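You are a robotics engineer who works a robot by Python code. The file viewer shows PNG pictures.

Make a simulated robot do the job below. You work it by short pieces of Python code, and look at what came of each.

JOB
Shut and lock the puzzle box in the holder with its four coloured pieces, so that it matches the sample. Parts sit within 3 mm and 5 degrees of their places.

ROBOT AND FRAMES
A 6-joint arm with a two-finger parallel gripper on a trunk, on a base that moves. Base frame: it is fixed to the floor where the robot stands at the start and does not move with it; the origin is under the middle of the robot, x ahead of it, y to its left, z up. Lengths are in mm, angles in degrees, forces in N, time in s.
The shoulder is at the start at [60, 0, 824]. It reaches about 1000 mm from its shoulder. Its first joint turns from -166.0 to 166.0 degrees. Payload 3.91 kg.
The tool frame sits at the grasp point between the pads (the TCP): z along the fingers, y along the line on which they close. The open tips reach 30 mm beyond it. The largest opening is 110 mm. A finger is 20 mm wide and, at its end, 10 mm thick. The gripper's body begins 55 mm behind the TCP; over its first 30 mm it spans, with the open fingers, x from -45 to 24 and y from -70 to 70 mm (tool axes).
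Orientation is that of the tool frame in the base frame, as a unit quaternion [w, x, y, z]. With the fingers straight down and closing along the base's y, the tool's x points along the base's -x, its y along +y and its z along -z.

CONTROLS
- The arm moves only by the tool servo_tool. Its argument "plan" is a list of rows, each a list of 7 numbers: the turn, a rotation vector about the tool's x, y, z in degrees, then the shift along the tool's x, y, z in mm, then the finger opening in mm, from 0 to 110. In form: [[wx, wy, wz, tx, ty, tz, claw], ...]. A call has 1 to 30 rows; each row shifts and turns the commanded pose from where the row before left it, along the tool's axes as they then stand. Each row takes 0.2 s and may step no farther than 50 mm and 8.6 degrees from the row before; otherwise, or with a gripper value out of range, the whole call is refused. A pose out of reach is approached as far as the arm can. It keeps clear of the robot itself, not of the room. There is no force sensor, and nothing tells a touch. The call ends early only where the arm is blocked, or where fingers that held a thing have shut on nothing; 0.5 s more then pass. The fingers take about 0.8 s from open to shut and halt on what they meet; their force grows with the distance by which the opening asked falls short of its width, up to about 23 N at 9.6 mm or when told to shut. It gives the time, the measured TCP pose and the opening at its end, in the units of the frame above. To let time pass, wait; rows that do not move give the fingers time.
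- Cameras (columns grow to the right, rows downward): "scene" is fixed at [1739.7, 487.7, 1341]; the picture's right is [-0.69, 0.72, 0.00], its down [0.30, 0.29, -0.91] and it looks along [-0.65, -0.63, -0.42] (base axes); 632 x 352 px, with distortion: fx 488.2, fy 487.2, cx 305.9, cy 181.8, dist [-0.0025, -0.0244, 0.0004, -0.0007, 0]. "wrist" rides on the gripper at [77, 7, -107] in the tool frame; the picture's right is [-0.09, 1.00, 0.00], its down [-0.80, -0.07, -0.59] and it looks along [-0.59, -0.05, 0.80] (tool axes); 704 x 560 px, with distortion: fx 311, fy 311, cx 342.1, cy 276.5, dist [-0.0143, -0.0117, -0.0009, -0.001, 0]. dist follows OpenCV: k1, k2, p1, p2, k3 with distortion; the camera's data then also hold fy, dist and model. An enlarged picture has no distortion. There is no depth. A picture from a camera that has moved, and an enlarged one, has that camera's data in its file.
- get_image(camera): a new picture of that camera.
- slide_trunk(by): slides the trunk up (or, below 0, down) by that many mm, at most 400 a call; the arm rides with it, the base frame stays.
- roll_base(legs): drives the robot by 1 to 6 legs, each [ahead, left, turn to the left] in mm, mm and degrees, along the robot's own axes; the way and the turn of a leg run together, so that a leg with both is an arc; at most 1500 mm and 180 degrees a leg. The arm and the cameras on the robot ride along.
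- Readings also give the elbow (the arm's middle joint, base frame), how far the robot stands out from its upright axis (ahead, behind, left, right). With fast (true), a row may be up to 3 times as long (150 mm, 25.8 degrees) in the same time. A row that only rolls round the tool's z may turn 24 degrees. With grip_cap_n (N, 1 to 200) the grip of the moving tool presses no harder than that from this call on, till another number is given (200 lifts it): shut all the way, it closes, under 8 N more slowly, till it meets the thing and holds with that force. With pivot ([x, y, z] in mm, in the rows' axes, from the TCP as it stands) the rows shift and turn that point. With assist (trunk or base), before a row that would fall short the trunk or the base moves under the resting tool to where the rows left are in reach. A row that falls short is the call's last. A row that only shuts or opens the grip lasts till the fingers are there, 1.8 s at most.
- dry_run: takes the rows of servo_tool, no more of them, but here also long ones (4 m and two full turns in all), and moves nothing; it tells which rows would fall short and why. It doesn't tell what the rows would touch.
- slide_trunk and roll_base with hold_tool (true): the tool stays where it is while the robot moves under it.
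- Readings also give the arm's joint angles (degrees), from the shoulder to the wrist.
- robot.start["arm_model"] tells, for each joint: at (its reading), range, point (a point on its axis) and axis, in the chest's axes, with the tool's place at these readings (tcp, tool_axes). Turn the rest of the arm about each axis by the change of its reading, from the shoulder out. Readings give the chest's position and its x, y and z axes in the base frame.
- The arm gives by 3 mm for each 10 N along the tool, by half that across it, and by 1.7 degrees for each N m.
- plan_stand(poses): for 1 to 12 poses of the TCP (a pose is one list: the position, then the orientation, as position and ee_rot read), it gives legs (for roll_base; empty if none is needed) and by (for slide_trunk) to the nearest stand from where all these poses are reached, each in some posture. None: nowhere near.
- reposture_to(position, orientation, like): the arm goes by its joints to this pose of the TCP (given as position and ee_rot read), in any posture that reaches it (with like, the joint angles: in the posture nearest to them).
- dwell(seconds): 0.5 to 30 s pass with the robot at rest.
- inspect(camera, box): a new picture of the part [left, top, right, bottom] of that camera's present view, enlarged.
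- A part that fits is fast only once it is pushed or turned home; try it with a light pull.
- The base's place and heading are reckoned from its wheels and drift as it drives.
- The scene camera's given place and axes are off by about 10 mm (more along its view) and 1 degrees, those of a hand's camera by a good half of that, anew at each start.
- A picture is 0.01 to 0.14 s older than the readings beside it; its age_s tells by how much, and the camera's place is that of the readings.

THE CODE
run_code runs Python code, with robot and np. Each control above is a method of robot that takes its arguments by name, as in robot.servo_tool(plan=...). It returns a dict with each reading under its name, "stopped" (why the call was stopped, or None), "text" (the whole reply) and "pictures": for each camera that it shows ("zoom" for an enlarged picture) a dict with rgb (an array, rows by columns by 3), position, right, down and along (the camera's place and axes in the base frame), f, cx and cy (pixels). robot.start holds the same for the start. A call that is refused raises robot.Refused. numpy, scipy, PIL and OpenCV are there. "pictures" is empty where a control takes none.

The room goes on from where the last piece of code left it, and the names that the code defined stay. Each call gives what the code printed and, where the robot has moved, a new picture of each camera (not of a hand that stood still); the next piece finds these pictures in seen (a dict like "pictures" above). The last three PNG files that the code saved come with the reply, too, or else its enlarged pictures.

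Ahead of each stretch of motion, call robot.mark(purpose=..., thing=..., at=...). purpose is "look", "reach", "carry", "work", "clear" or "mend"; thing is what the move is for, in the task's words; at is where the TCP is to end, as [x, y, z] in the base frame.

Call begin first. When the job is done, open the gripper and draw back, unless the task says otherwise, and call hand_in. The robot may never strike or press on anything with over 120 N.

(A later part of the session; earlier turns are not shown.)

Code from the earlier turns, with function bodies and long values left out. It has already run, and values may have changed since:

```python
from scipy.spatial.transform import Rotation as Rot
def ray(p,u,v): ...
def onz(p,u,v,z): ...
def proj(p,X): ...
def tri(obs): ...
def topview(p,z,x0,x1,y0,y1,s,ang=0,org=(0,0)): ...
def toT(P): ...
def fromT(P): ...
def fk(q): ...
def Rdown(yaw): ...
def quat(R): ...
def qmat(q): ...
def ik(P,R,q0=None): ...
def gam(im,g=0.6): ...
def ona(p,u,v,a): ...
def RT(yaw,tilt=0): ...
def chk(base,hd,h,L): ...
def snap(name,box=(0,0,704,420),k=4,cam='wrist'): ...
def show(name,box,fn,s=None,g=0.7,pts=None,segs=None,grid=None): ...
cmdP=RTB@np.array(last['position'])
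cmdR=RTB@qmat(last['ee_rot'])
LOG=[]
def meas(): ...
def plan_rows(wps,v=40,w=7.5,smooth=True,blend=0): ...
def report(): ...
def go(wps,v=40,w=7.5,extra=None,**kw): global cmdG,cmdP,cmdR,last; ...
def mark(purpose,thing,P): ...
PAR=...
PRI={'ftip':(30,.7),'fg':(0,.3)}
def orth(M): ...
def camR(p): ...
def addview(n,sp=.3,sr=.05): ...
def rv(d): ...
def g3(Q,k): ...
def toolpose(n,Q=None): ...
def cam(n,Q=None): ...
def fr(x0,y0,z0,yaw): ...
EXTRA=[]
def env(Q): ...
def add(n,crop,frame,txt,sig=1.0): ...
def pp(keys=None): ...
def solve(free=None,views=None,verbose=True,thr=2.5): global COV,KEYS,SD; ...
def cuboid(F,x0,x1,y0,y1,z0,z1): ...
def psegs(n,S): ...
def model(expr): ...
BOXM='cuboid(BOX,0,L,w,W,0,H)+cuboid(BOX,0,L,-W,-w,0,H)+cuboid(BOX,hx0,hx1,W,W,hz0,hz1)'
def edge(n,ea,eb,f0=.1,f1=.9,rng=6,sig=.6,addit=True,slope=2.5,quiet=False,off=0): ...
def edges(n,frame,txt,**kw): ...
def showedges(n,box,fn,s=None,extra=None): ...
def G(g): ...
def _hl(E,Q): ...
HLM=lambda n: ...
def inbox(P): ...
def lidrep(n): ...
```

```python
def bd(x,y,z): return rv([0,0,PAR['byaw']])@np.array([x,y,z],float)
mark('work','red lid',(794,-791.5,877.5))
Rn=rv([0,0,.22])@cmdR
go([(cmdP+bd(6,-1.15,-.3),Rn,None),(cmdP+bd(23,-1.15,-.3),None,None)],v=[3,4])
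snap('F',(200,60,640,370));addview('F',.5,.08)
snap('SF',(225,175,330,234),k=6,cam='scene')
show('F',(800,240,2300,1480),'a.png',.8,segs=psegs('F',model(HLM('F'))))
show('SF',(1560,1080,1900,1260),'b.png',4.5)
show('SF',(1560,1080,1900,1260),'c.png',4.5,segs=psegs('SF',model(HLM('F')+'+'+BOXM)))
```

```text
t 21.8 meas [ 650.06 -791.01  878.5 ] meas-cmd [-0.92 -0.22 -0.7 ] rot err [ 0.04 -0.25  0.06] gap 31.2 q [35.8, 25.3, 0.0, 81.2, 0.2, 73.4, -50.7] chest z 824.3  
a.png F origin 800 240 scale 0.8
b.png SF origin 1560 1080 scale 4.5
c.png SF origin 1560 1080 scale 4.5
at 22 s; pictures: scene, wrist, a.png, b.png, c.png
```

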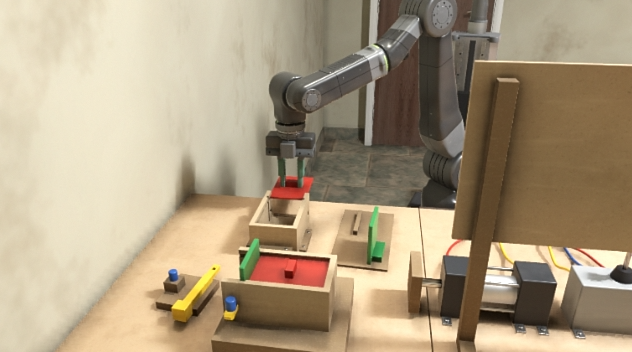

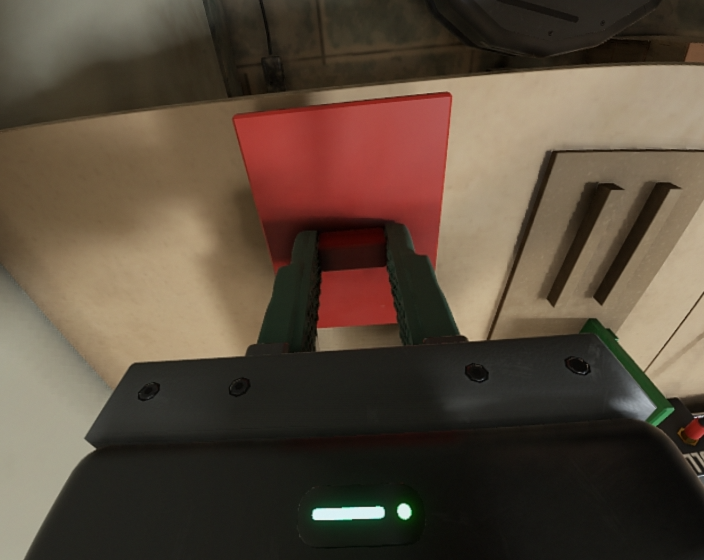

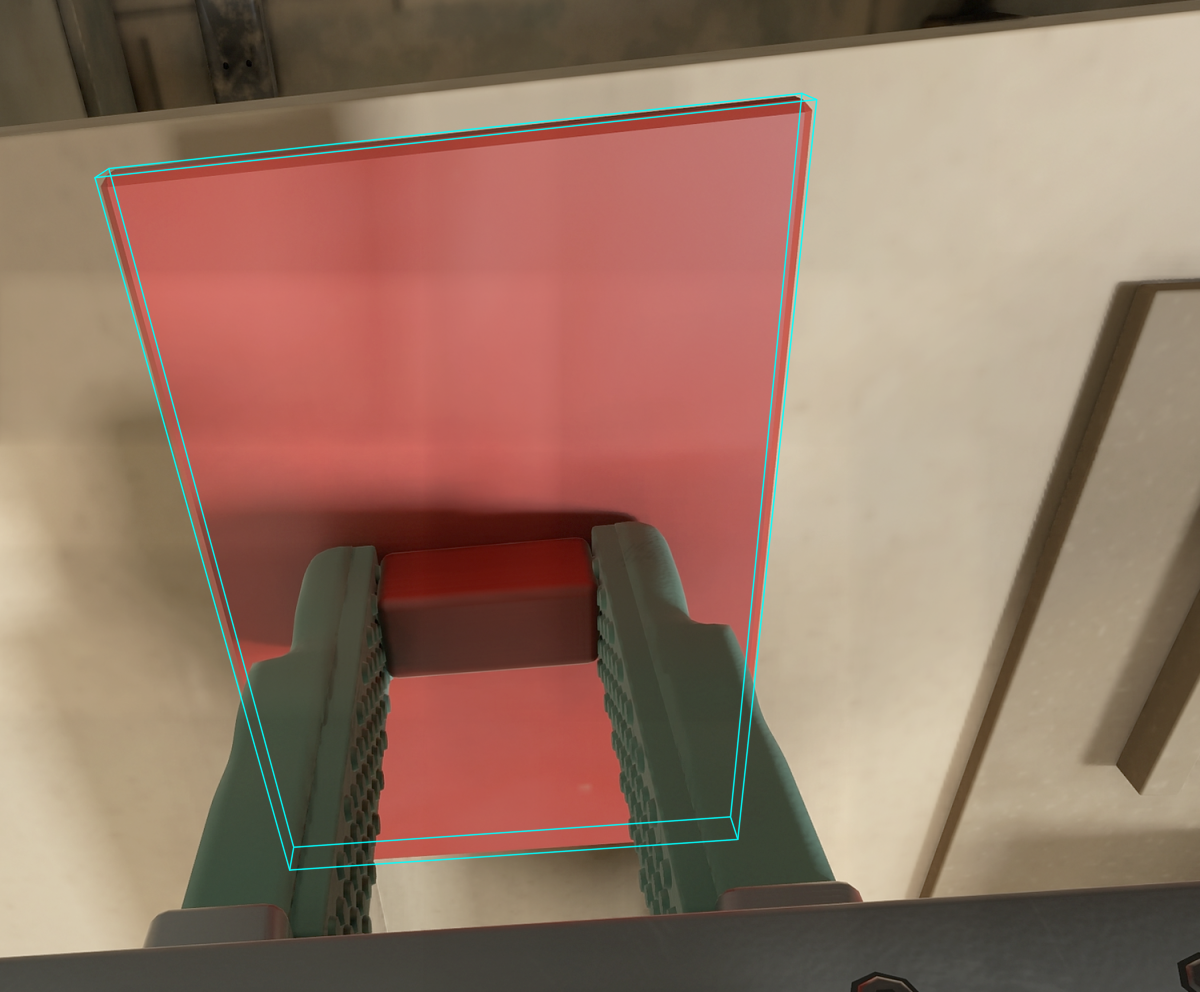

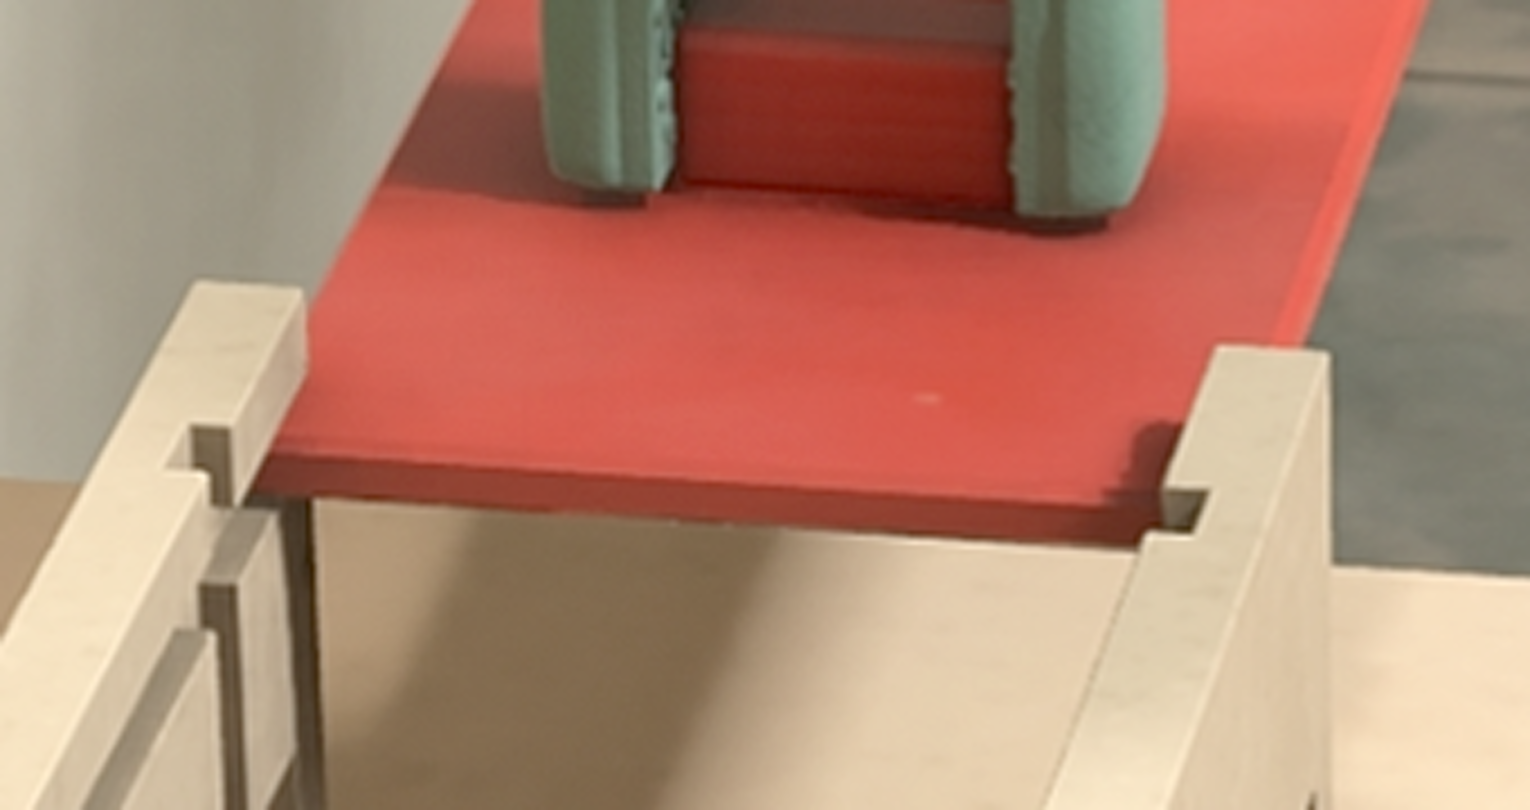

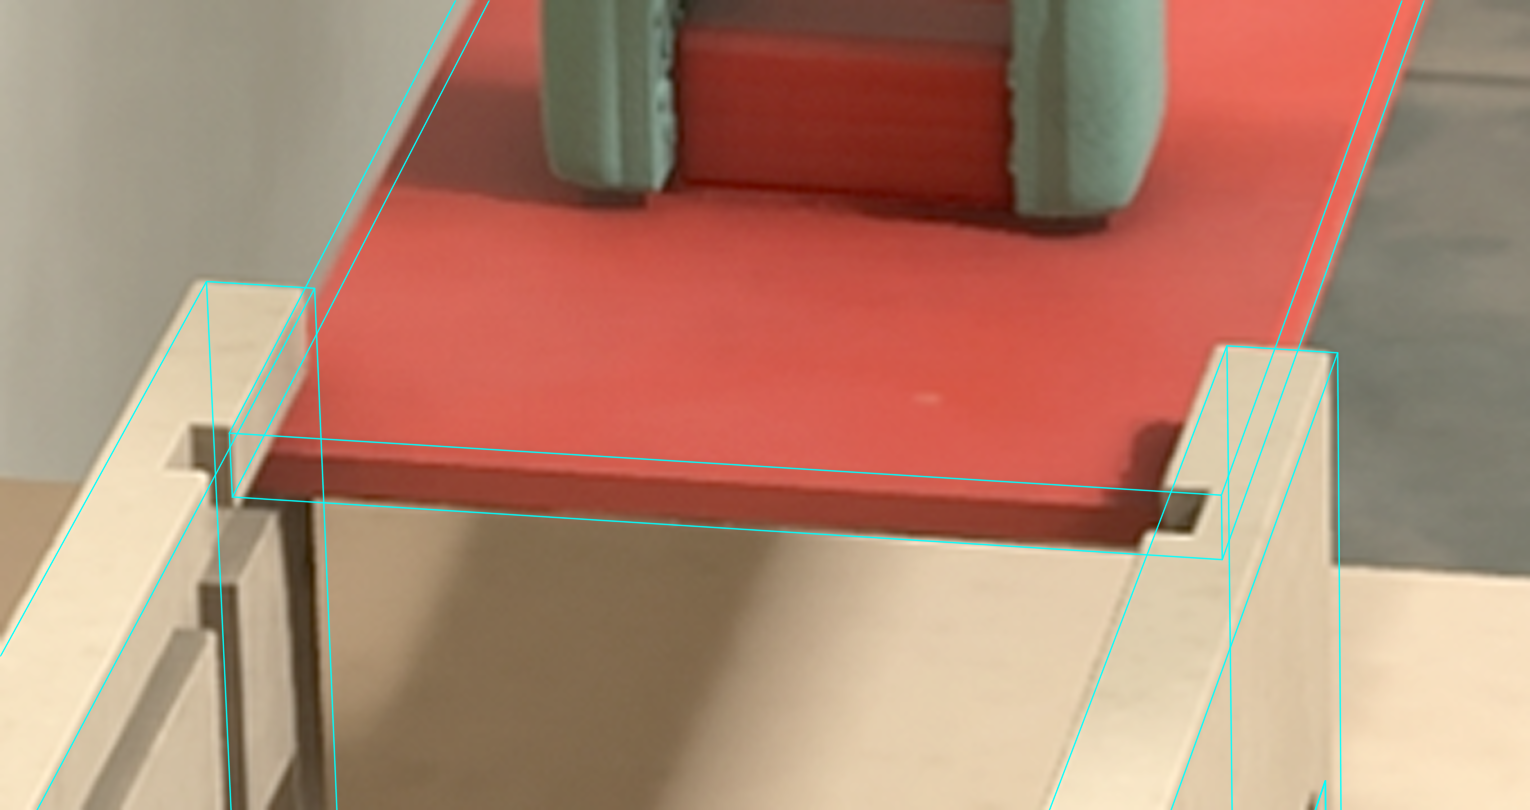

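```python
EPO=[]
def epoch(k,prev=None):
    EPO.append(k)
    for s,sd in (('x',1.5),('y',1.5),('w',1.)):
        PAR[f'e{k}{s}']=PAR[f'e{prev}{s}'] if prev else 0;PRI[f'e{k}{s}']=(0,sd)
def _ep(E,Q):
    for k in EPO: E['BOX'+k]=fr(Q['bx']+Q[f'e{k}x'],Q['by']+Q[f'e{k}y'],Q['zt'],Q['byaw']+Q[f'e{k}w'])
EXTRA.append(_ep)
SBOX='0,-W,H|0,-w,H;0,w,H|0,W,H;0,-W,H|L,-W,H|.02,.2;0,W,H|0,W,0|.05,.25;s1,w,H|Li,w,H;s1,-w,H|Li,-w,H;Li,-w,H|Li,w,H;L,-W,H|L,W,H'
snap('SF',(225,175,330,260),k=6,cam='scene');epoch('F');PAR['eFy']=-.6
edges('SF','BOXF',SBOX,rng=3.5)
edges('SF',"HL('F',",'ll,-lw,-lt+lc|ll,lw,-lt+lc|.1,.5;ll,-lw,-lc|ll,lw,-lc|.1,.8;ll,-lw+lc,0|-ll,-lw+lc,0|.3,.7',rng=4)
solve(free=['eFx','eFy','eFw','F_p0','F_p1','F_p2'],views=['SF']);pp('eFx eFy eFw F_p0 F_p1 F_p2');lidrep('F')
```

```text
SF BOXF(0,-W,H)-BOXF(0,-w,H) len 19 strength 42.1 off 0.00,0.00
SF BOXF(0,w,H)-BOXF(0,W,H) len 20 strength 57.1 off -0.25,-0.25
SF BOXF(0,-W,H)-BOXF(L,-W,H) len 38 strength 49.8 off 1.00,0.50
SF BOXF(0,W,H)-BOXF(0,W,0) len 34 strength 68.1 off 0.25,0.25
SF BOXF(s1,w,H)-BOXF(Li,w,H) len 133 strength 44.1 off -1.00,-0.50
SF BOXF(s1,-w,H)-BOXF(Li,-w,H) len 138 strength 34.2 off -0.25,-1.25
SF BOXF(Li,-w,H)-BOXF(Li,w,H) len 185 strength 72.6 off 0.50,0.00
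SF BOXF(L,-W,H)-BOXF(L,W,H) len 231 strength 78.7 off 0.75,0.25
SF HL('F',ll,-lw,-lt+lc)-HL('F',ll,lw,-lt+lc) len 88 strength 24.9 off 2.00,2.00
SF HL('F',ll,-lw,-lc)-HL('F',ll,lw,-lc) len 154 strength 31.4 off 1.00,1.50
SF HL('F',ll,-lw+lc,0)-HL('F',-ll,-lw+lc,0) len 57 strength 40.1 off 0.50,1.00
SF rms 0.39; cost 5.2
eFx=0.11±0.16, eFy=-0.74±0.12, eFw=0.20±0.08, F_p0=0.26±0.44, F_p1=0.06±0.21, F_p2=-0.54±0.24
1 -1 [14.7  -1.27  0.36]
1 1 [14.43 -1.27  0.43]
-1 -1 [-107.76   -1.66    0.68]
-1 1 [-108.04   -1.66    0.75]
at 22 s; pictures: 115_zoom.png, 116_zoom.png
```

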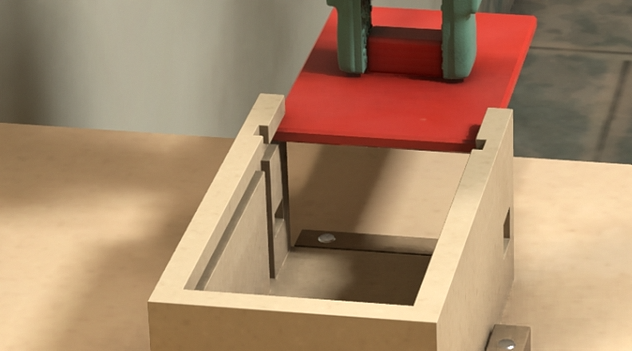

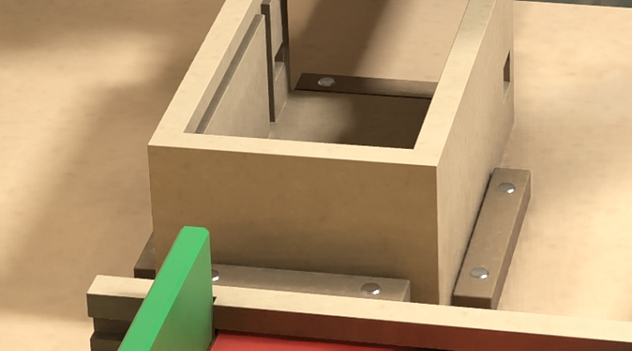

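```python
go([(cmdP+bd(30,.8,-.5),None,None),(cmdP+bd(136,1.0,-.4),None,None),(cmdP+bd(146.5,1.0,-.4),None,None)],v=[8,14,3.5])
snap('G',(100,0,704,370));addview('G',.5,.08)
snap('SG',(225,175,330,260),k=6,cam='scene')
show('G',(600,0,2100,1480),'a.png',.8,segs=psegs('G',model(HLM('G')+'+'+BOXM)))
show('G',(800,100,2000,700),'b.png',1.3)
```

```text
t 25.8 meas [ 796.04 -790.69  876.8 ] meas-cmd [-1.43  1.3  -2.  ] rot err [ 0.04 -0.25  0.06] gap 31.2 q [24.3, 36.4, 0.0, 64.4, 0.1, 79.1, -39.2] chest z 824.5  
a.png G origin 600 0 scale 0.8
b.png G origin 800 100 scale 1.3
at 26 s; pictures: scene, wrist, a.png, b.png
```

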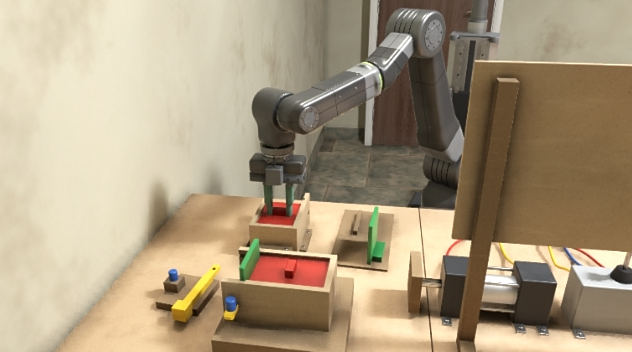

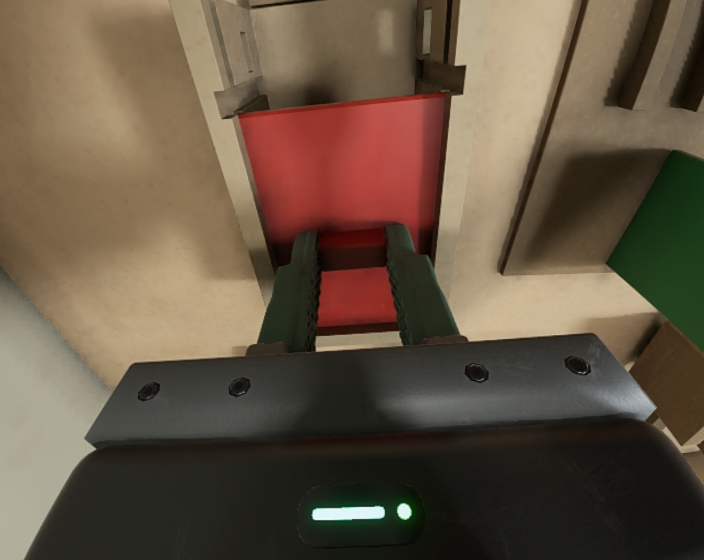

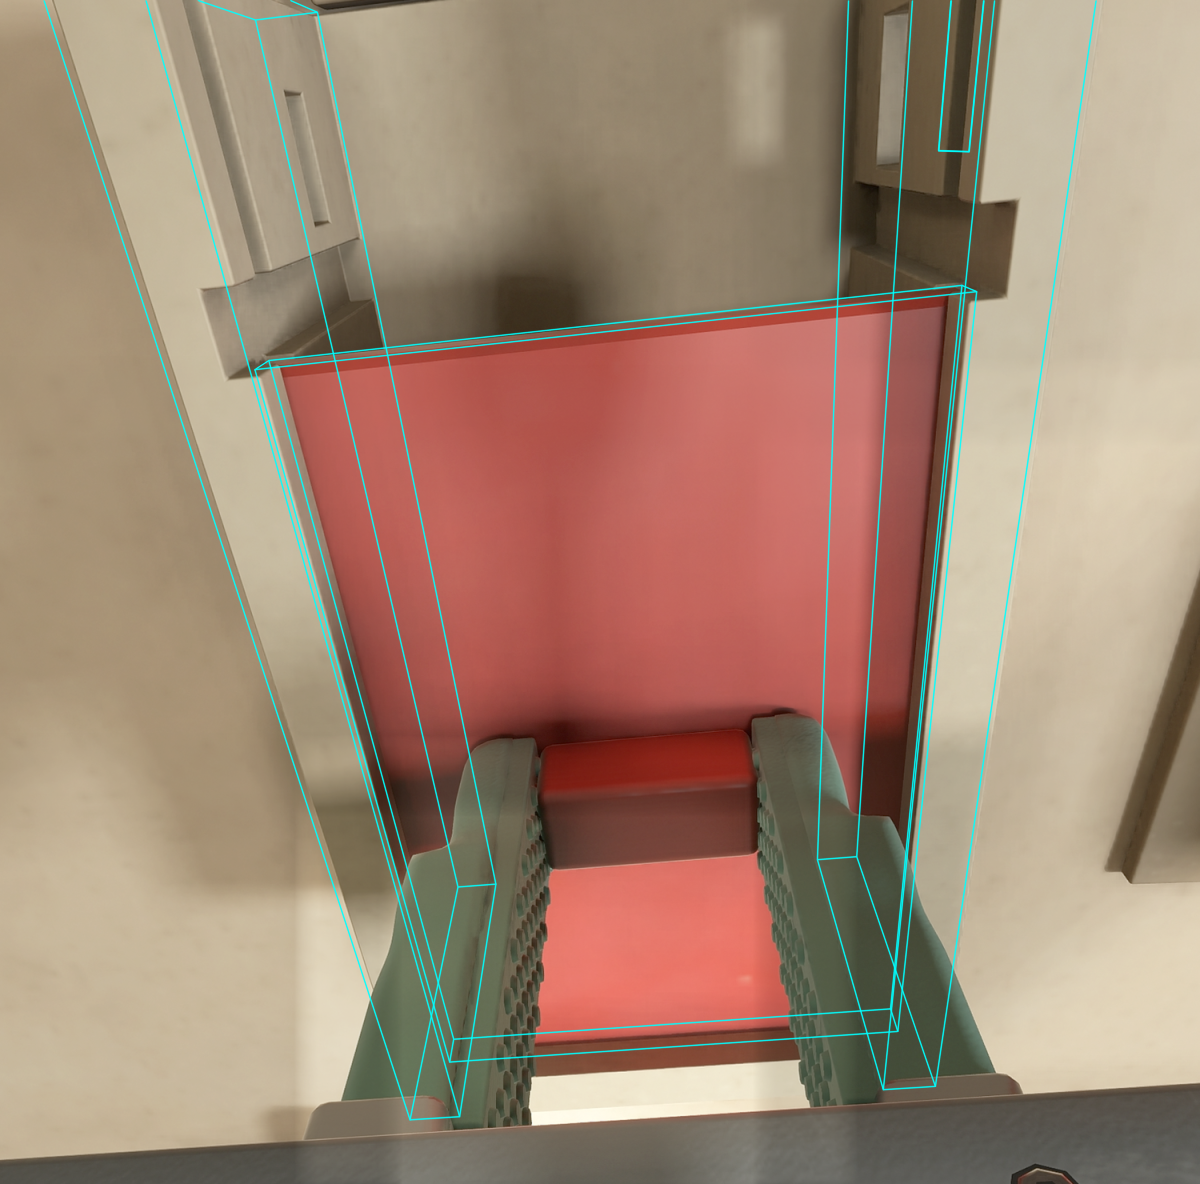

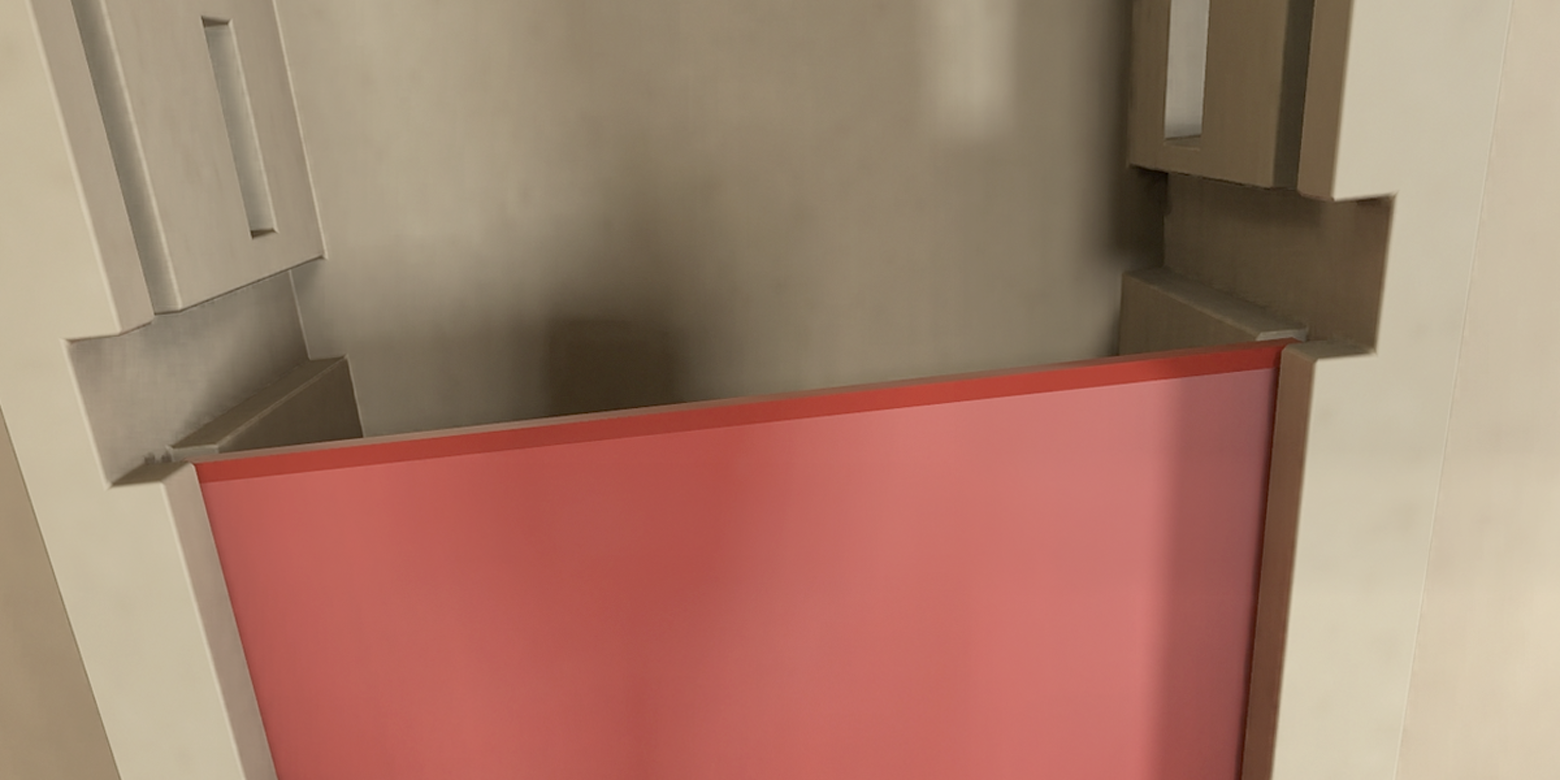

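```python
epoch('G','F')
add('G',(800,100,1.3),'BOXG','s0,-sw,H:66,339;s0,-w,H:119,334;s1,-sw,H:109,487;s1,-w,H:161,483;s0,sw,H:1395,194;s0,w,H:1334,200;s1,sw,H:1376,353;s1,w,H:1318,358;s0,-w,fl:326,258;s1,-w,fl:346,355;kx0,-w,kz1:201,15;kx1,-w,kz1:252,238;kx1,-w,kz0:276,231',1.)
solve(free=['eGx','eGy','eGw'],views=['G'],verbose=False)
edges('G','BOXG','s1,-W,H|L,-W,H|.02,.4;s1,w,H|L,w,H|.02,.5;Li,-w,H|Li,w,H|.25,.7',rng=5)
edges('SG','BOXG','0,w,H|0,W,H;0,W,H|0,W,0|.05,.25;s1,w,H|Li,w,H;s1,-w,H|Li,-w,H|.4,.9;Li,-w,H|Li,w,H;L,-W,H|L,W,H',rng=3.5)
edges('G',"HL('G',",'-ll+lc,-lw+lc,0|-ll+lc,lw-lc,0|.5,.9;-ll+lc,-lw+lc,0|-ll+lc,lw-lc,0|.05,.4',rng=5,addit=False)
solve(thr=3);pp('zt bx by byaw eGx eGy eGw s0 s1 sw G_p0 G_p1 G_p2 gx gy gyaw gl gt gh tt fl');lidrep('G')
E=env(PAR);c=cam('G')
for uv in [(330,469),(1100,385)]:
    P=onz(c,800+uv[0]/1.3,100+uv[1]/1.3,PAR['zt']+PAR['gz0']+6.2);print(inbox(P)-[PAR['eGx']+PAR['lc'],0,0])
```

```text
G BOXG(s1,-W,H)-BOXG(L,-W,H) len 480 strength 33.8 off -0.75,-0.75
G BOXG(s1,w,H)-BOXG(L,w,H) len 594 strength 57.3 off 3.00,2.00
G BOXG(Li,-w,H)-BOXG(Li,w,H) len 246 strength 102.5 off -3.25,-3.25
SG BOXG(0,w,H)-BOXG(0,W,H) len 20 strength 101.1 off -1.00,-1.00
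SG BOXG(0,W,H)-BOXG(0,W,0) len 35 strength 68.0 off 1.25,1.25
SG BOXG(s1,w,H)-BOXG(Li,w,H) len 134 strength 77.0 off 1.75,2.25
SG BOXG(s1,-w,H)-BOXG(Li,-w,H) len 89 strength 38.1 off 2.00,1.50
SG BOXG(Li,-w,H)-BOXG(Li,w,H) len 185 strength 62.8 off -1.00,-1.00
SG BOXG(L,-W,H)-BOXG(L,W,H) len 231 strength 50.5 off -0.75,-0.75
G HL('G',-ll+lc,-lw+lc,0)-HL('G',-ll+lc,lw-lc,0) len 356 strength 28.9 off 0.00,0.00
G HL('G',-ll+lc,-lw+lc,0)-HL('G',-ll+lc,lw-lc,0) len 301 strength 18.1 off 0.00,0.00
A rms 0.91; B rms 0.7; C rms 0.74; D rms 0.89; E rms 0.53; G rms 0.9; S rms 0.78; SB rms 0.58; SC rms 0.53; SE rms 0.43; SF rms 0.33; SG rms 0.19; cost 121.9
   A LID(n0+nx,n1+ny,0) [ 3.02 -1.36]
   B LID(-ll,lw-lc,-lt+lc) [-3.82 -0.71]
   B TRAY(tl,-tw,tt) [-1.74  3.06]
   D TRAY(-tl,-tw,tt) [-4.09  0.64]
   S BOX(hx1,W,hz0) [-0.16  3.3 ]
zt=779.82±0.77, bx=696.18±0.32, by=-790.09±0.29, byaw=-0.80±0.09, eGx=0.47±0.20, eGy=0.24±0.14, eGw=0.01±0.07, s0=27.46±0.07, s1=36.42±0.08, sw=44.06±0.08, G_p0=-0.42±0.33, G_p1=-0.41±0.32, G_p2=0.46±0.25, gx=827.94±0.36, gy=-590.06±0.34, gyaw=-6.81±0.13, gl=43.50±0.14, gt=3.87±0.12, gh=89.88±0.23, tt=5.38±0.21, fl=7.51±0.17
1 -1 [159.82   0.49  -0.32]
1 1 [159.63   0.49  -0.46]
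-1 -1 [37.32  0.22 -0.13]
-1 1 [37.13  0.22 -0.27]
[ 36.92 -30.06  65.66]
[36.7  27.49 65.66]
at 26 s; pictures: none, as the robot has not moved
```

```python
go([(cmdP+bd(1.2,-.2,0),None,None)],v=2,extra=[G(44)])
snap('H',(200,0,500,140));addview('H',.5,.08)
mark('clear','red lid',(800,-785,925))
go([(cmdP+[0,0,28],None,None),((808,-745,935),RT(-2.5),40)],v=[20,35])
mark('reach','green gate',(828,-590,880))
go([((826,-620,935),RT(-6.8),28),((829,-590.8,918),None,None)],v=[40,25])
snap('I',(0,0,620,370));addview('I',.5,.08)
snap('SI',(225,170,425,275),k=6,cam='scene')
GATEM='cuboid(GATE,-gl,gl,-gt,gt,0,gh)+cuboid(GATE,-fx,fx,gt,fy,0,fz)'
show('H',(800,100,2000,560),'b.png',1.3)
show('I',(0,0,2480,1480),'a.png',.6,segs=psegs('I',model(GATEM+'+'+BOXM)))
```

```text
t 26.7 meas [ 795.7  -793.62  876.8 ] meas-cmd [-2.98 -1.42 -2.  ] rot err [ 0.07 -0.14  0.06] gap 44.0 q [24.4, 36.6, 0.0, 64.1, 0.2, 79.3, -39.2] chest z 824.5  
t 28.0 meas [ 805.05 -745.23  934.9 ] meas-cmd [-2.95 -0.23 -0.1 ] rot err [ 0.    0.   -0.09] gap 41.1 q [19.8, 30.9, 0.0, 63.5, 0.1, 85.4, -32.6] chest z 824.5  
t 29.6 meas [ 826.65 -591.28  918.7 ] meas-cmd [-2.35 -0.48  0.7 ] rot err [ 0.04  0.11 -0.07] gap 28.1 q [3.0, 22.8, 0.0, 77.8, 0.1, 79.6, -11.5] chest z 824.5  
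b.png H origin 800 100 scale 1.3
a.png I origin 0 0 scale 0.6
at 30 s; pictures: scene, wrist, b.png, a.png
```

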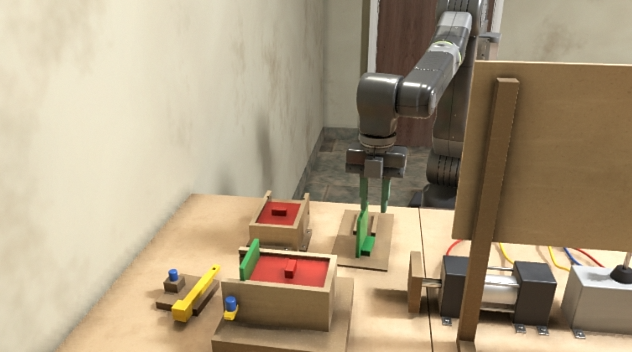

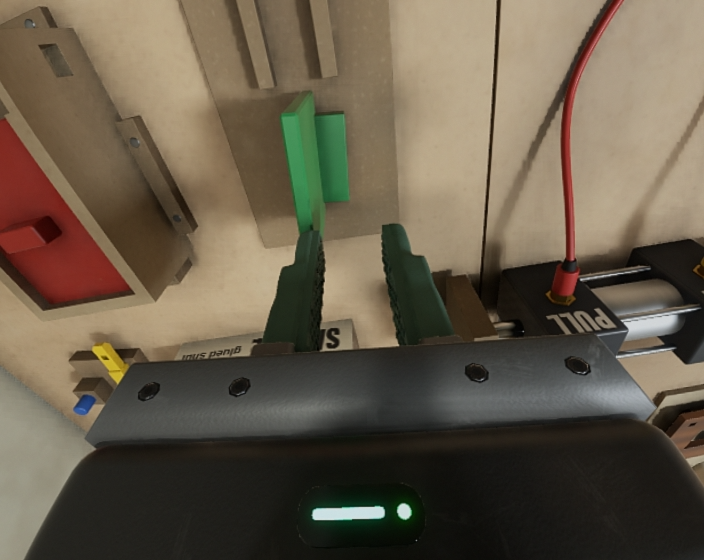

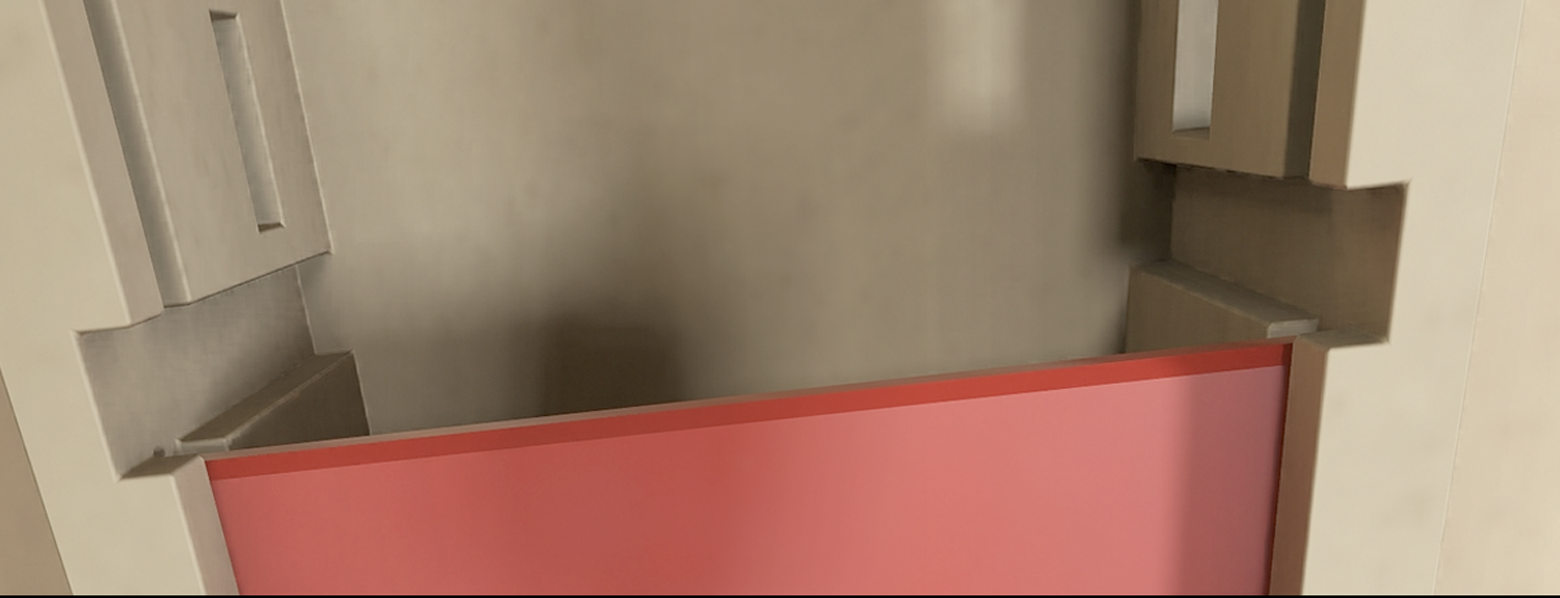

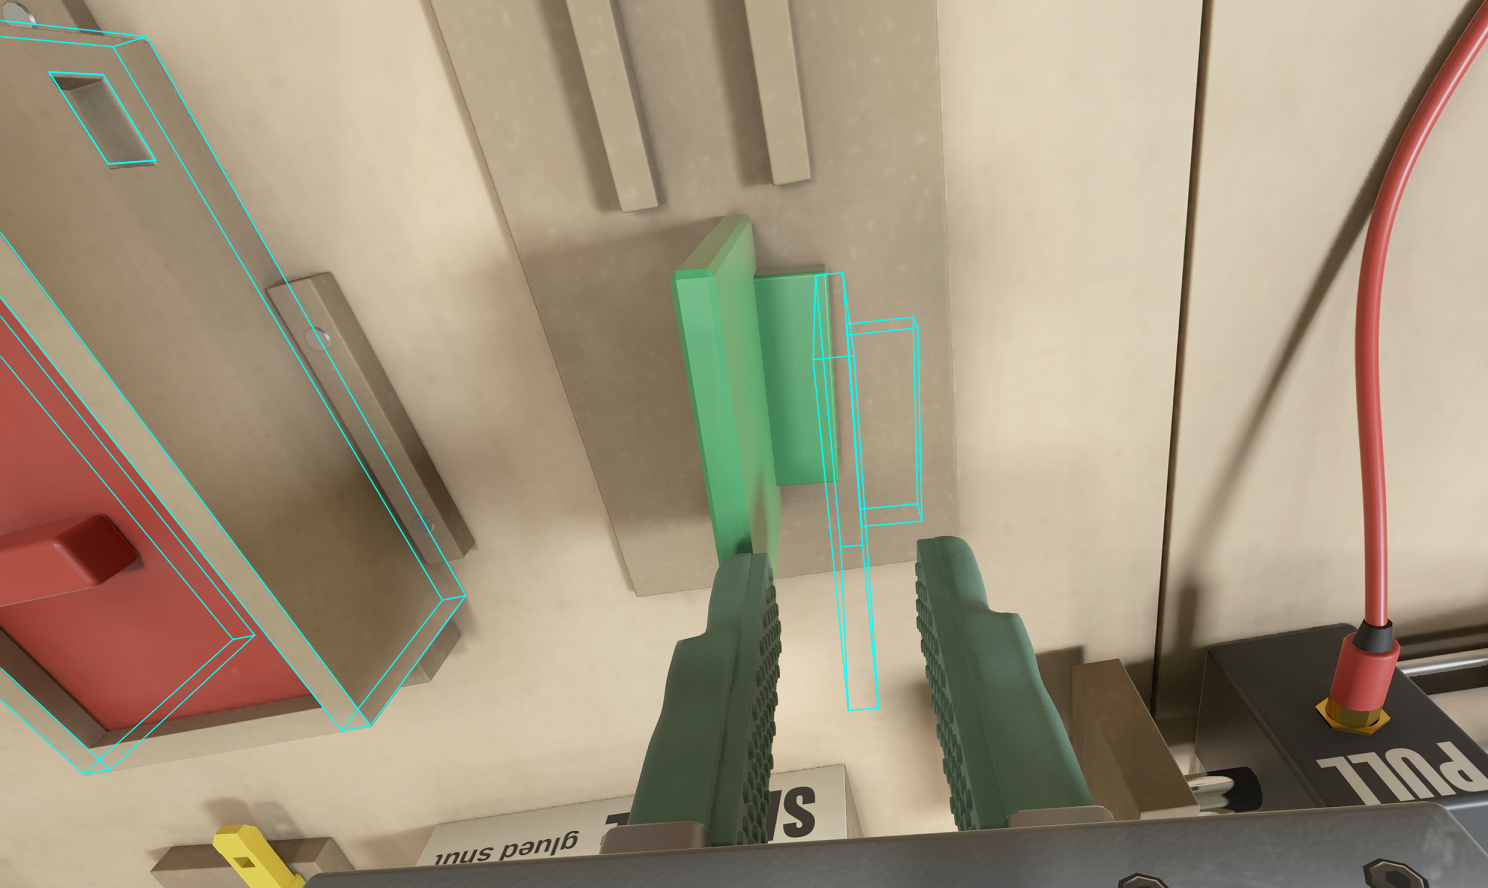

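```python
for n in 'ABCDEFGHI':
    for i in range(3): PRI[f'{n}_p{i}']=(0,.9)
show('I',(1060,320,1460,960),'a.png',2)
show('SI',(1990,1200,2390,1640),'b.png',3)
```

```text
a.png I origin 1060 320 scale 2
b.png SI origin 1990 1200 scale 3
at 30 s; pictures: a.png, b.png
```

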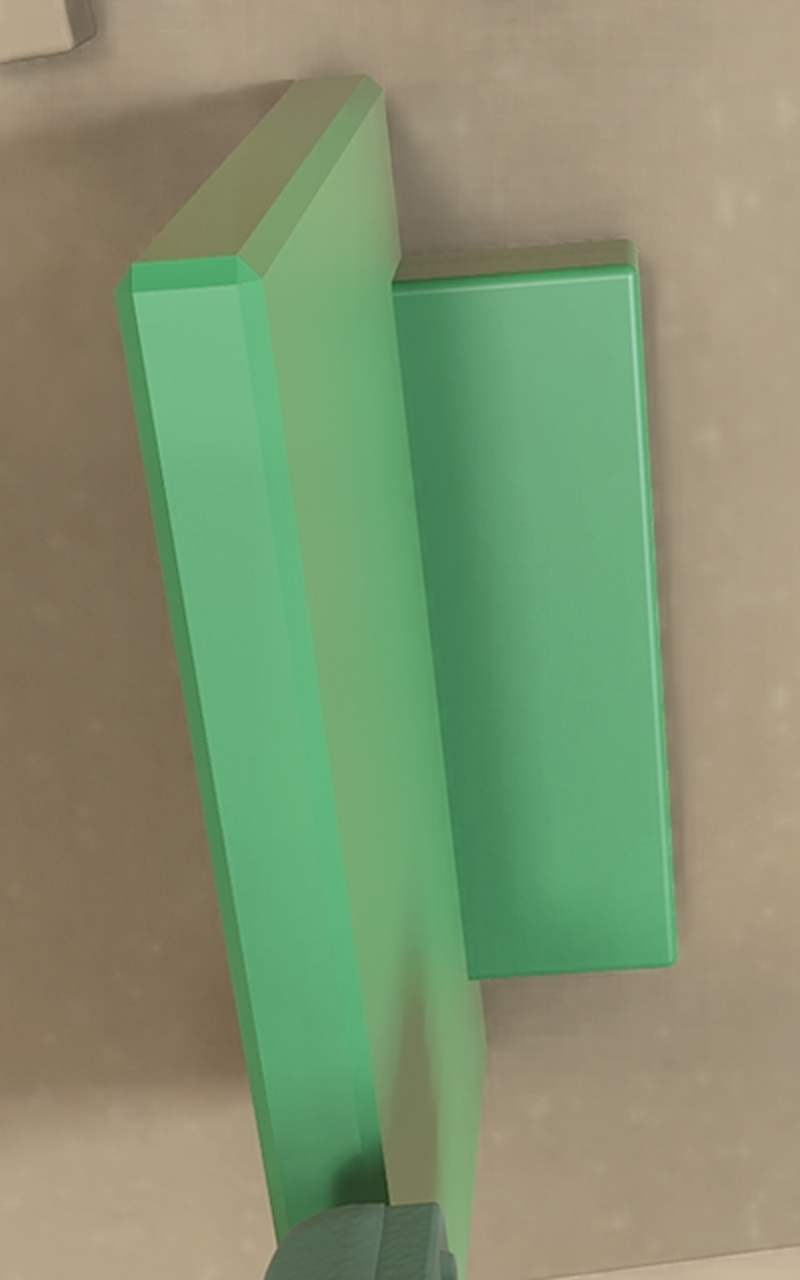

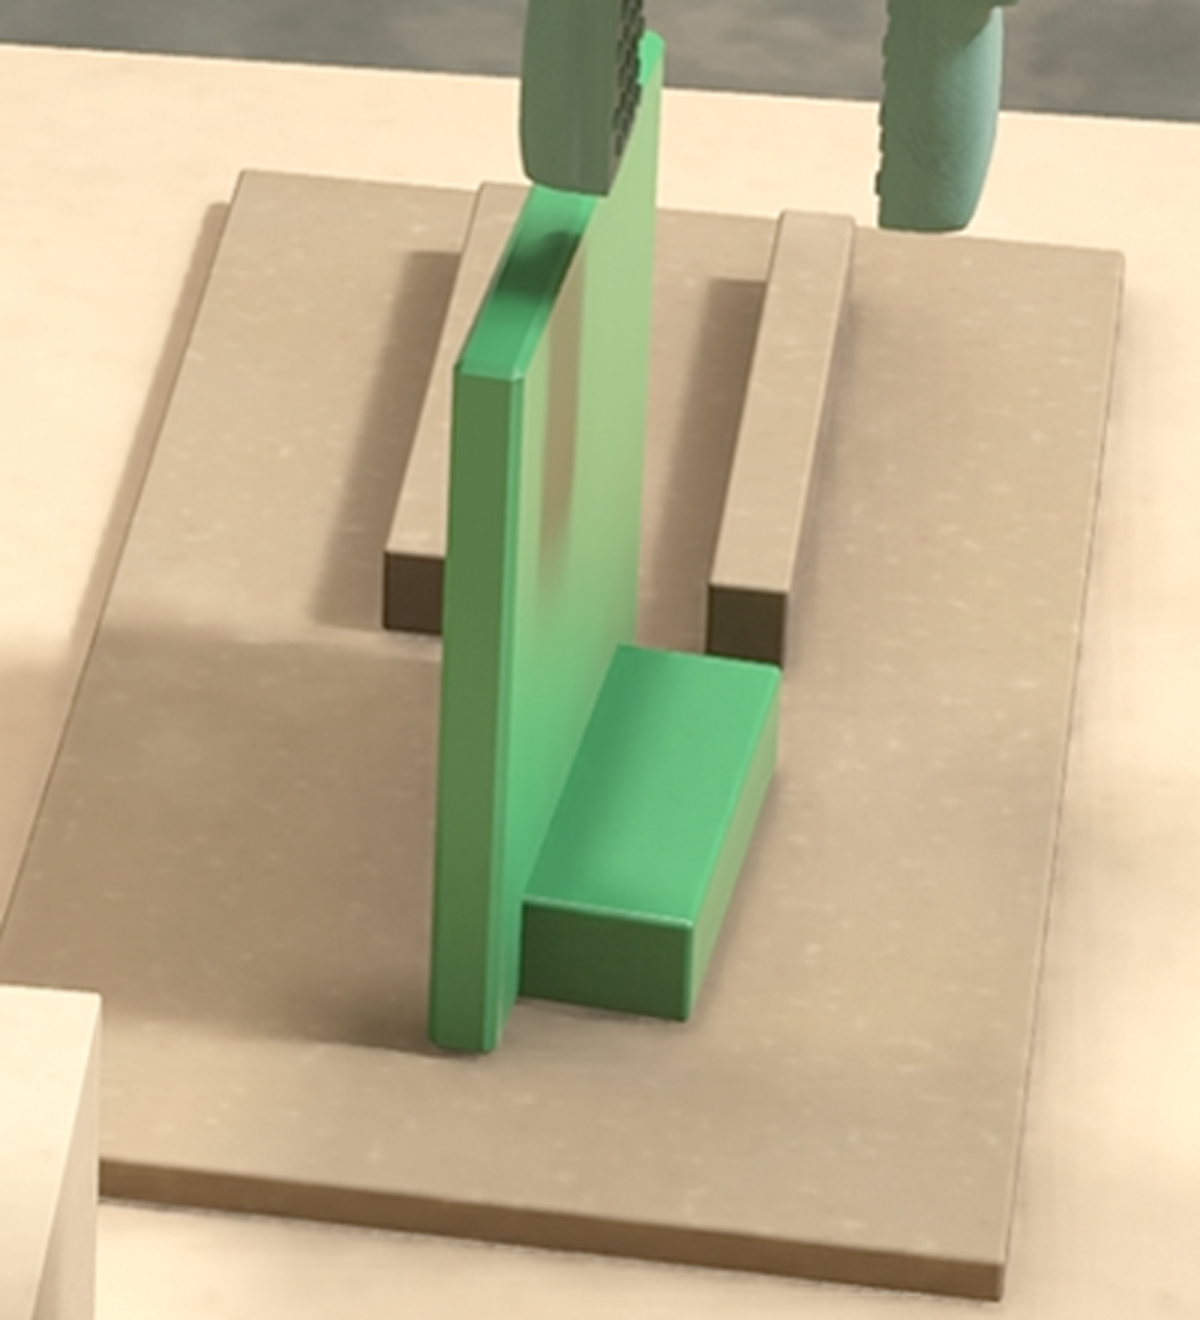

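```python
PAR.update(g2x=808,g2y=-615,g2yaw=-9)
def _g2(E,Q): E['GATE2']=fr(Q['g2x'],Q['g2y'],Q['zt']+Q['tt'],Q['g2yaw'])
EXTRA.append(_g2)
add('I',(1060,320,2),'GATE2','-gl+gc,-gt+gc,gh:134,293;-gl+gc,gt-gc,gh:239,285;-gl,-gt+gc,gh-gc:133,263;-gl,gt-gc,gh-gc:237,256;-gl+gc,gt,gh-gc:263,279;-gl+gc,-gt,gh-gc:115,291;-gl,-gt+gc,gc:294,79;-gl,gt-gc,gc:366,73;-gl+gc,gt,gc:383,90;-fx,gt,fz:392,285;fx,gt,fz:469,980;fx,fy,fz:679,966;-fx,fy,fz:637,268',.8)
add('SI',(1990,1200,3),'GATE2','gl,-gt+gc,gh-gc:464,374;gl,gt-gc,gh-gc:512,378;gl,-gt+gc,gc:440,1048;gl,gt-gc,gc:486,1052;fx,fy,fz:692,922;fx,gt,fz:523,900;fx,fy,0:689,1022;-fx,fy,fz:779,667;-fx,gt,fz:620,645;-gl+gc,gt-gc,gh:653,31',1)
add('SI',(1990,1200,3),"TOOL('I',",'-fw,-14.05-fg,ftip:609,197;-fw,14.05+fg,ftip:879,228',1)
add('I',(0,0,.6),'TRAY','tl,-tw,tt:636,597',2)
add('I',(0,0,.6),'PT','l1x,l1y,scz:316,338;f2x,f2y,scz2:15,14',2.)
epoch('I','G')
add('H',(800,100,1.3),'BOXI','s0,-sw,H:76,332;s0,-w,H:129,327;s1,-sw,H:119,479;s1,-w,H:171,475;s0,sw,H:1409,181;s0,w,H:1347,187;s1,sw,H:1389,343;s1,w,H:1329,348;s0,-w,fl:332,252;s1,-w,fl:353,351;kx0,-w,kz1:209,9;kx1,-w,kz1:259,232;kx1,-w,kz0:284,226',1.)
solve(free=['g2x','g2y','g2yaw','I_p0','I_p1','I_p2','H_p0','H_p1','H_p2'],views=['I','SI','H'])
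edges('SI','BOXI',SBOX,rng=3.5)
edges('I','BOXI','0,W,H|L,W,H|.3,.95;0,w,H|Li,w,H|.45,.9;Li,-w,H|Li,w,H;L,W,0|L,W,H|.7,.95;0,W,0|L,W,0|.02,.28;0,W,0|0,W,H|.05,.4;hx0,W,hz0|hx0,W,hz1',rng=8)
solve(thr=3);pp('zt g2x g2y g2yaw gl gt gh gc tt eIx eIy eIw I_p0 I_p1 I_p2 H_p0 H_p1 H_p2 G_p0 G_p1 G_p2')
for n,i in zip('BCDEFGHI',[0,1,2,3,4,5,6,8]): print(n,'true-cmd',toolpose(n)[0]-LOG[i][0],'meas-cmd',LOG[i][2]-LOG[i][0],'rot',np.degrees(Rot.from_matrix(toolpose(n)[1]@LOG[i][1].T).as_rotvec()))
```

```text
H rms 1.98; I rms 1.32; SI rms 0.7; cost 59.8
   H BOXI(s0,sw,H) [-0.17  4.52]
   H BOXI(s0,w,H) [0.64 4.98]
   H BOXI(s1,sw,H) [-0.79  3.22]
   H BOXI(s1,w,H) [0.8  3.97]
   I GATE2(-gl,-gt+gc,gc) [ 3.59 -0.05]
   I PT(f2x,f2y,scz2) [0.65 5.27]
SI BOXI(0,-W,H)-BOXI(0,-w,H) len 19 strength 45.4 off -0.25,-0.25
SI BOXI(0,w,H)-BOXI(0,W,H) len 20 strength 60.8 off -0.25,-0.25
SI BOXI(0,-W,H)-BOXI(L,-W,H) len 38 strength 47.5 off 1.50,1.00
SI BOXI(0,W,H)-BOXI(0,W,0) len 34 strength 22.7 off 1.00,1.00
SI BOXI(s1,w,H)-BOXI(Li,w,H) len 134 strength 46.8 off 1.00,0.50
SI BOXI(s1,-w,H)-BOXI(Li,-w,H) len 138 strength 66.2 off 0.75,0.25
SI BOXI(Li,-w,H)-BOXI(Li,w,H) len 185 strength 61.7 off 0.00,0.00
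SI BOXI(L,-W,H)-BOXI(L,W,H) len 231 strength 59.8 off 0.00,0.00
I BOXI(0,W,H)-BOXI(L,W,H) len 814 strength 33.3 off -0.50,-1.50
I BOXI(0,w,H)-BOXI(Li,w,H) len 518 strength 44.3 off -0.50,-1.00
I BOXI(Li,-w,H)-BOXI(Li,w,H) len 320 strength 54.9 off -0.25,-1.25
I BOXI(L,W,0)-BOXI(L,W,H) len 78 strength 41.0 off 1.50,2.00
I BOXI(0,W,0)-BOXI(L,W,0) len 366 strength 14.0 off -0.75,-0.75
I BOXI(0,W,0)-BOXI(0,W,H) len 148 strength 16.1 off -0.50,-3.50
I BOXI(hx0,W,hz0)-BOXI(hx0,W,hz1) len 73 strength 31.3 off -1.50,-1.50
A rms 0.94; B rms 0.73; C rms 0.72; D rms 0.9; E rms 0.55; G rms 0.89; H rms 0.74; I rms 0.69; S rms 0.8; SB rms 0.64; SC rms 0.48; SE rms 0.43; SF rms 0.33; SG rms 0.2; SI rms 0.44; cost 153.4
   A LID(n0+nx,n1+ny,0) [ 3.09 -1.16]
   B LID(-ll,lw-lc,-lt+lc) [-3.83 -0.63]
   B TRAY(tl,-tw,tt) [-1.67  3.14]
   D TRAY(-tl,-tw,tt) [-4.11  0.79]
   S BOX(hx1,W,hz0) [-0.22  3.44]
zt=779.60±0.80, g2x=807.56±0.39, g2y=-613.13±0.35, g2yaw=-8.32±0.13, gl=43.55±0.10, gt=4.00±0.04, gh=89.93±0.22, gc=1.22±0.04, tt=5.65±0.19, eIx=0.54±0.14, eIy=-0.23±0.11, eIw=0.16±0.06, I_p0=-0.48±0.40, I_p1=-0.22±0.37, I_p2=-0.21±0.33, H_p0=0.35±0.41, H_p1=0.98±0.40, H_p2=0.30±0.35, G_p0=-0.52±0.42, G_p1=-0.73±0.40, G_p2=0.35±0.33
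B true-cmd [-0.07 -0.33 -0.4 ] meas-cmd [ 0.   -0.04 -1.4 ] rot [0.09 0.02 0.09]
C true-cmd [-1.71  0.22 -1.45] meas-cmd [-1.78  0.33 -1.1 ] rot [0.13 0.17 0.15]
D true-cmd [-1.07  0.41 -0.89] meas-cmd [-0.99  0.88 -1.  ] rot [0.13 0.11 0.2 ]
E true-cmd [-1.24  1.27 -1.77] meas-cmd [-1.57  1.16 -1.7 ] rot [ 0.11 -0.24 -0.12]
F true-cmd [-0.6  -0.28 -1.3 ] meas-cmd [-0.92 -0.22 -0.7 ] rot [ 0.15 -0.12  0.06]
G true-cmd [-1.96  0.57 -1.65] meas-cmd [-1.43  1.3  -2.  ] rot [ 0.06 -0.18  0.04]
H true-cmd [-2.62 -0.44 -1.7 ] meas-cmd [-2.98 -1.42 -2.  ] rot [ 0.09 -0.16  0.05]
I true-cmd [-2.83 -0.7   0.49] meas-cmd [-2.35 -0.48  0.7 ] rot [ 0.1   0.11 -0.05]
at 30 s; pictures: none, as the robot has not moved
```

```python
mark('reach','green gate',(807.6,-613.1,880.3))
go([((809.3,-613.2,912),RT(-8.3),None),((809.3,-613.2,880.8),None,None)],v=[16,14])
snap('J',(200,60,520,370));addview('J',.9,.08)
GATEM='cuboid(GATE2,-gl,gl,-gt,gt,0,gh)+cuboid(GATE2,-fx,fx,gt,fy,0,fz)'
show('J',(900,300,1900,1480),'a.png',.8,segs=psegs('J',model(GATEM)))
```

```text
t 31.1 meas [ 807.86 -612.55  882.  ] meas-cmd [-1.44  0.65  1.2 ] rot err [ 0.23  0.28 -0.1 ] gap 28.1 q [6.3, 23.8, 0.0, 82.8, 0.1, 73.7, -13.4] chest z 824.5  
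a.png J origin 900 300 scale 0.8
at 31 s; pictures: scene, wrist, a.png
```

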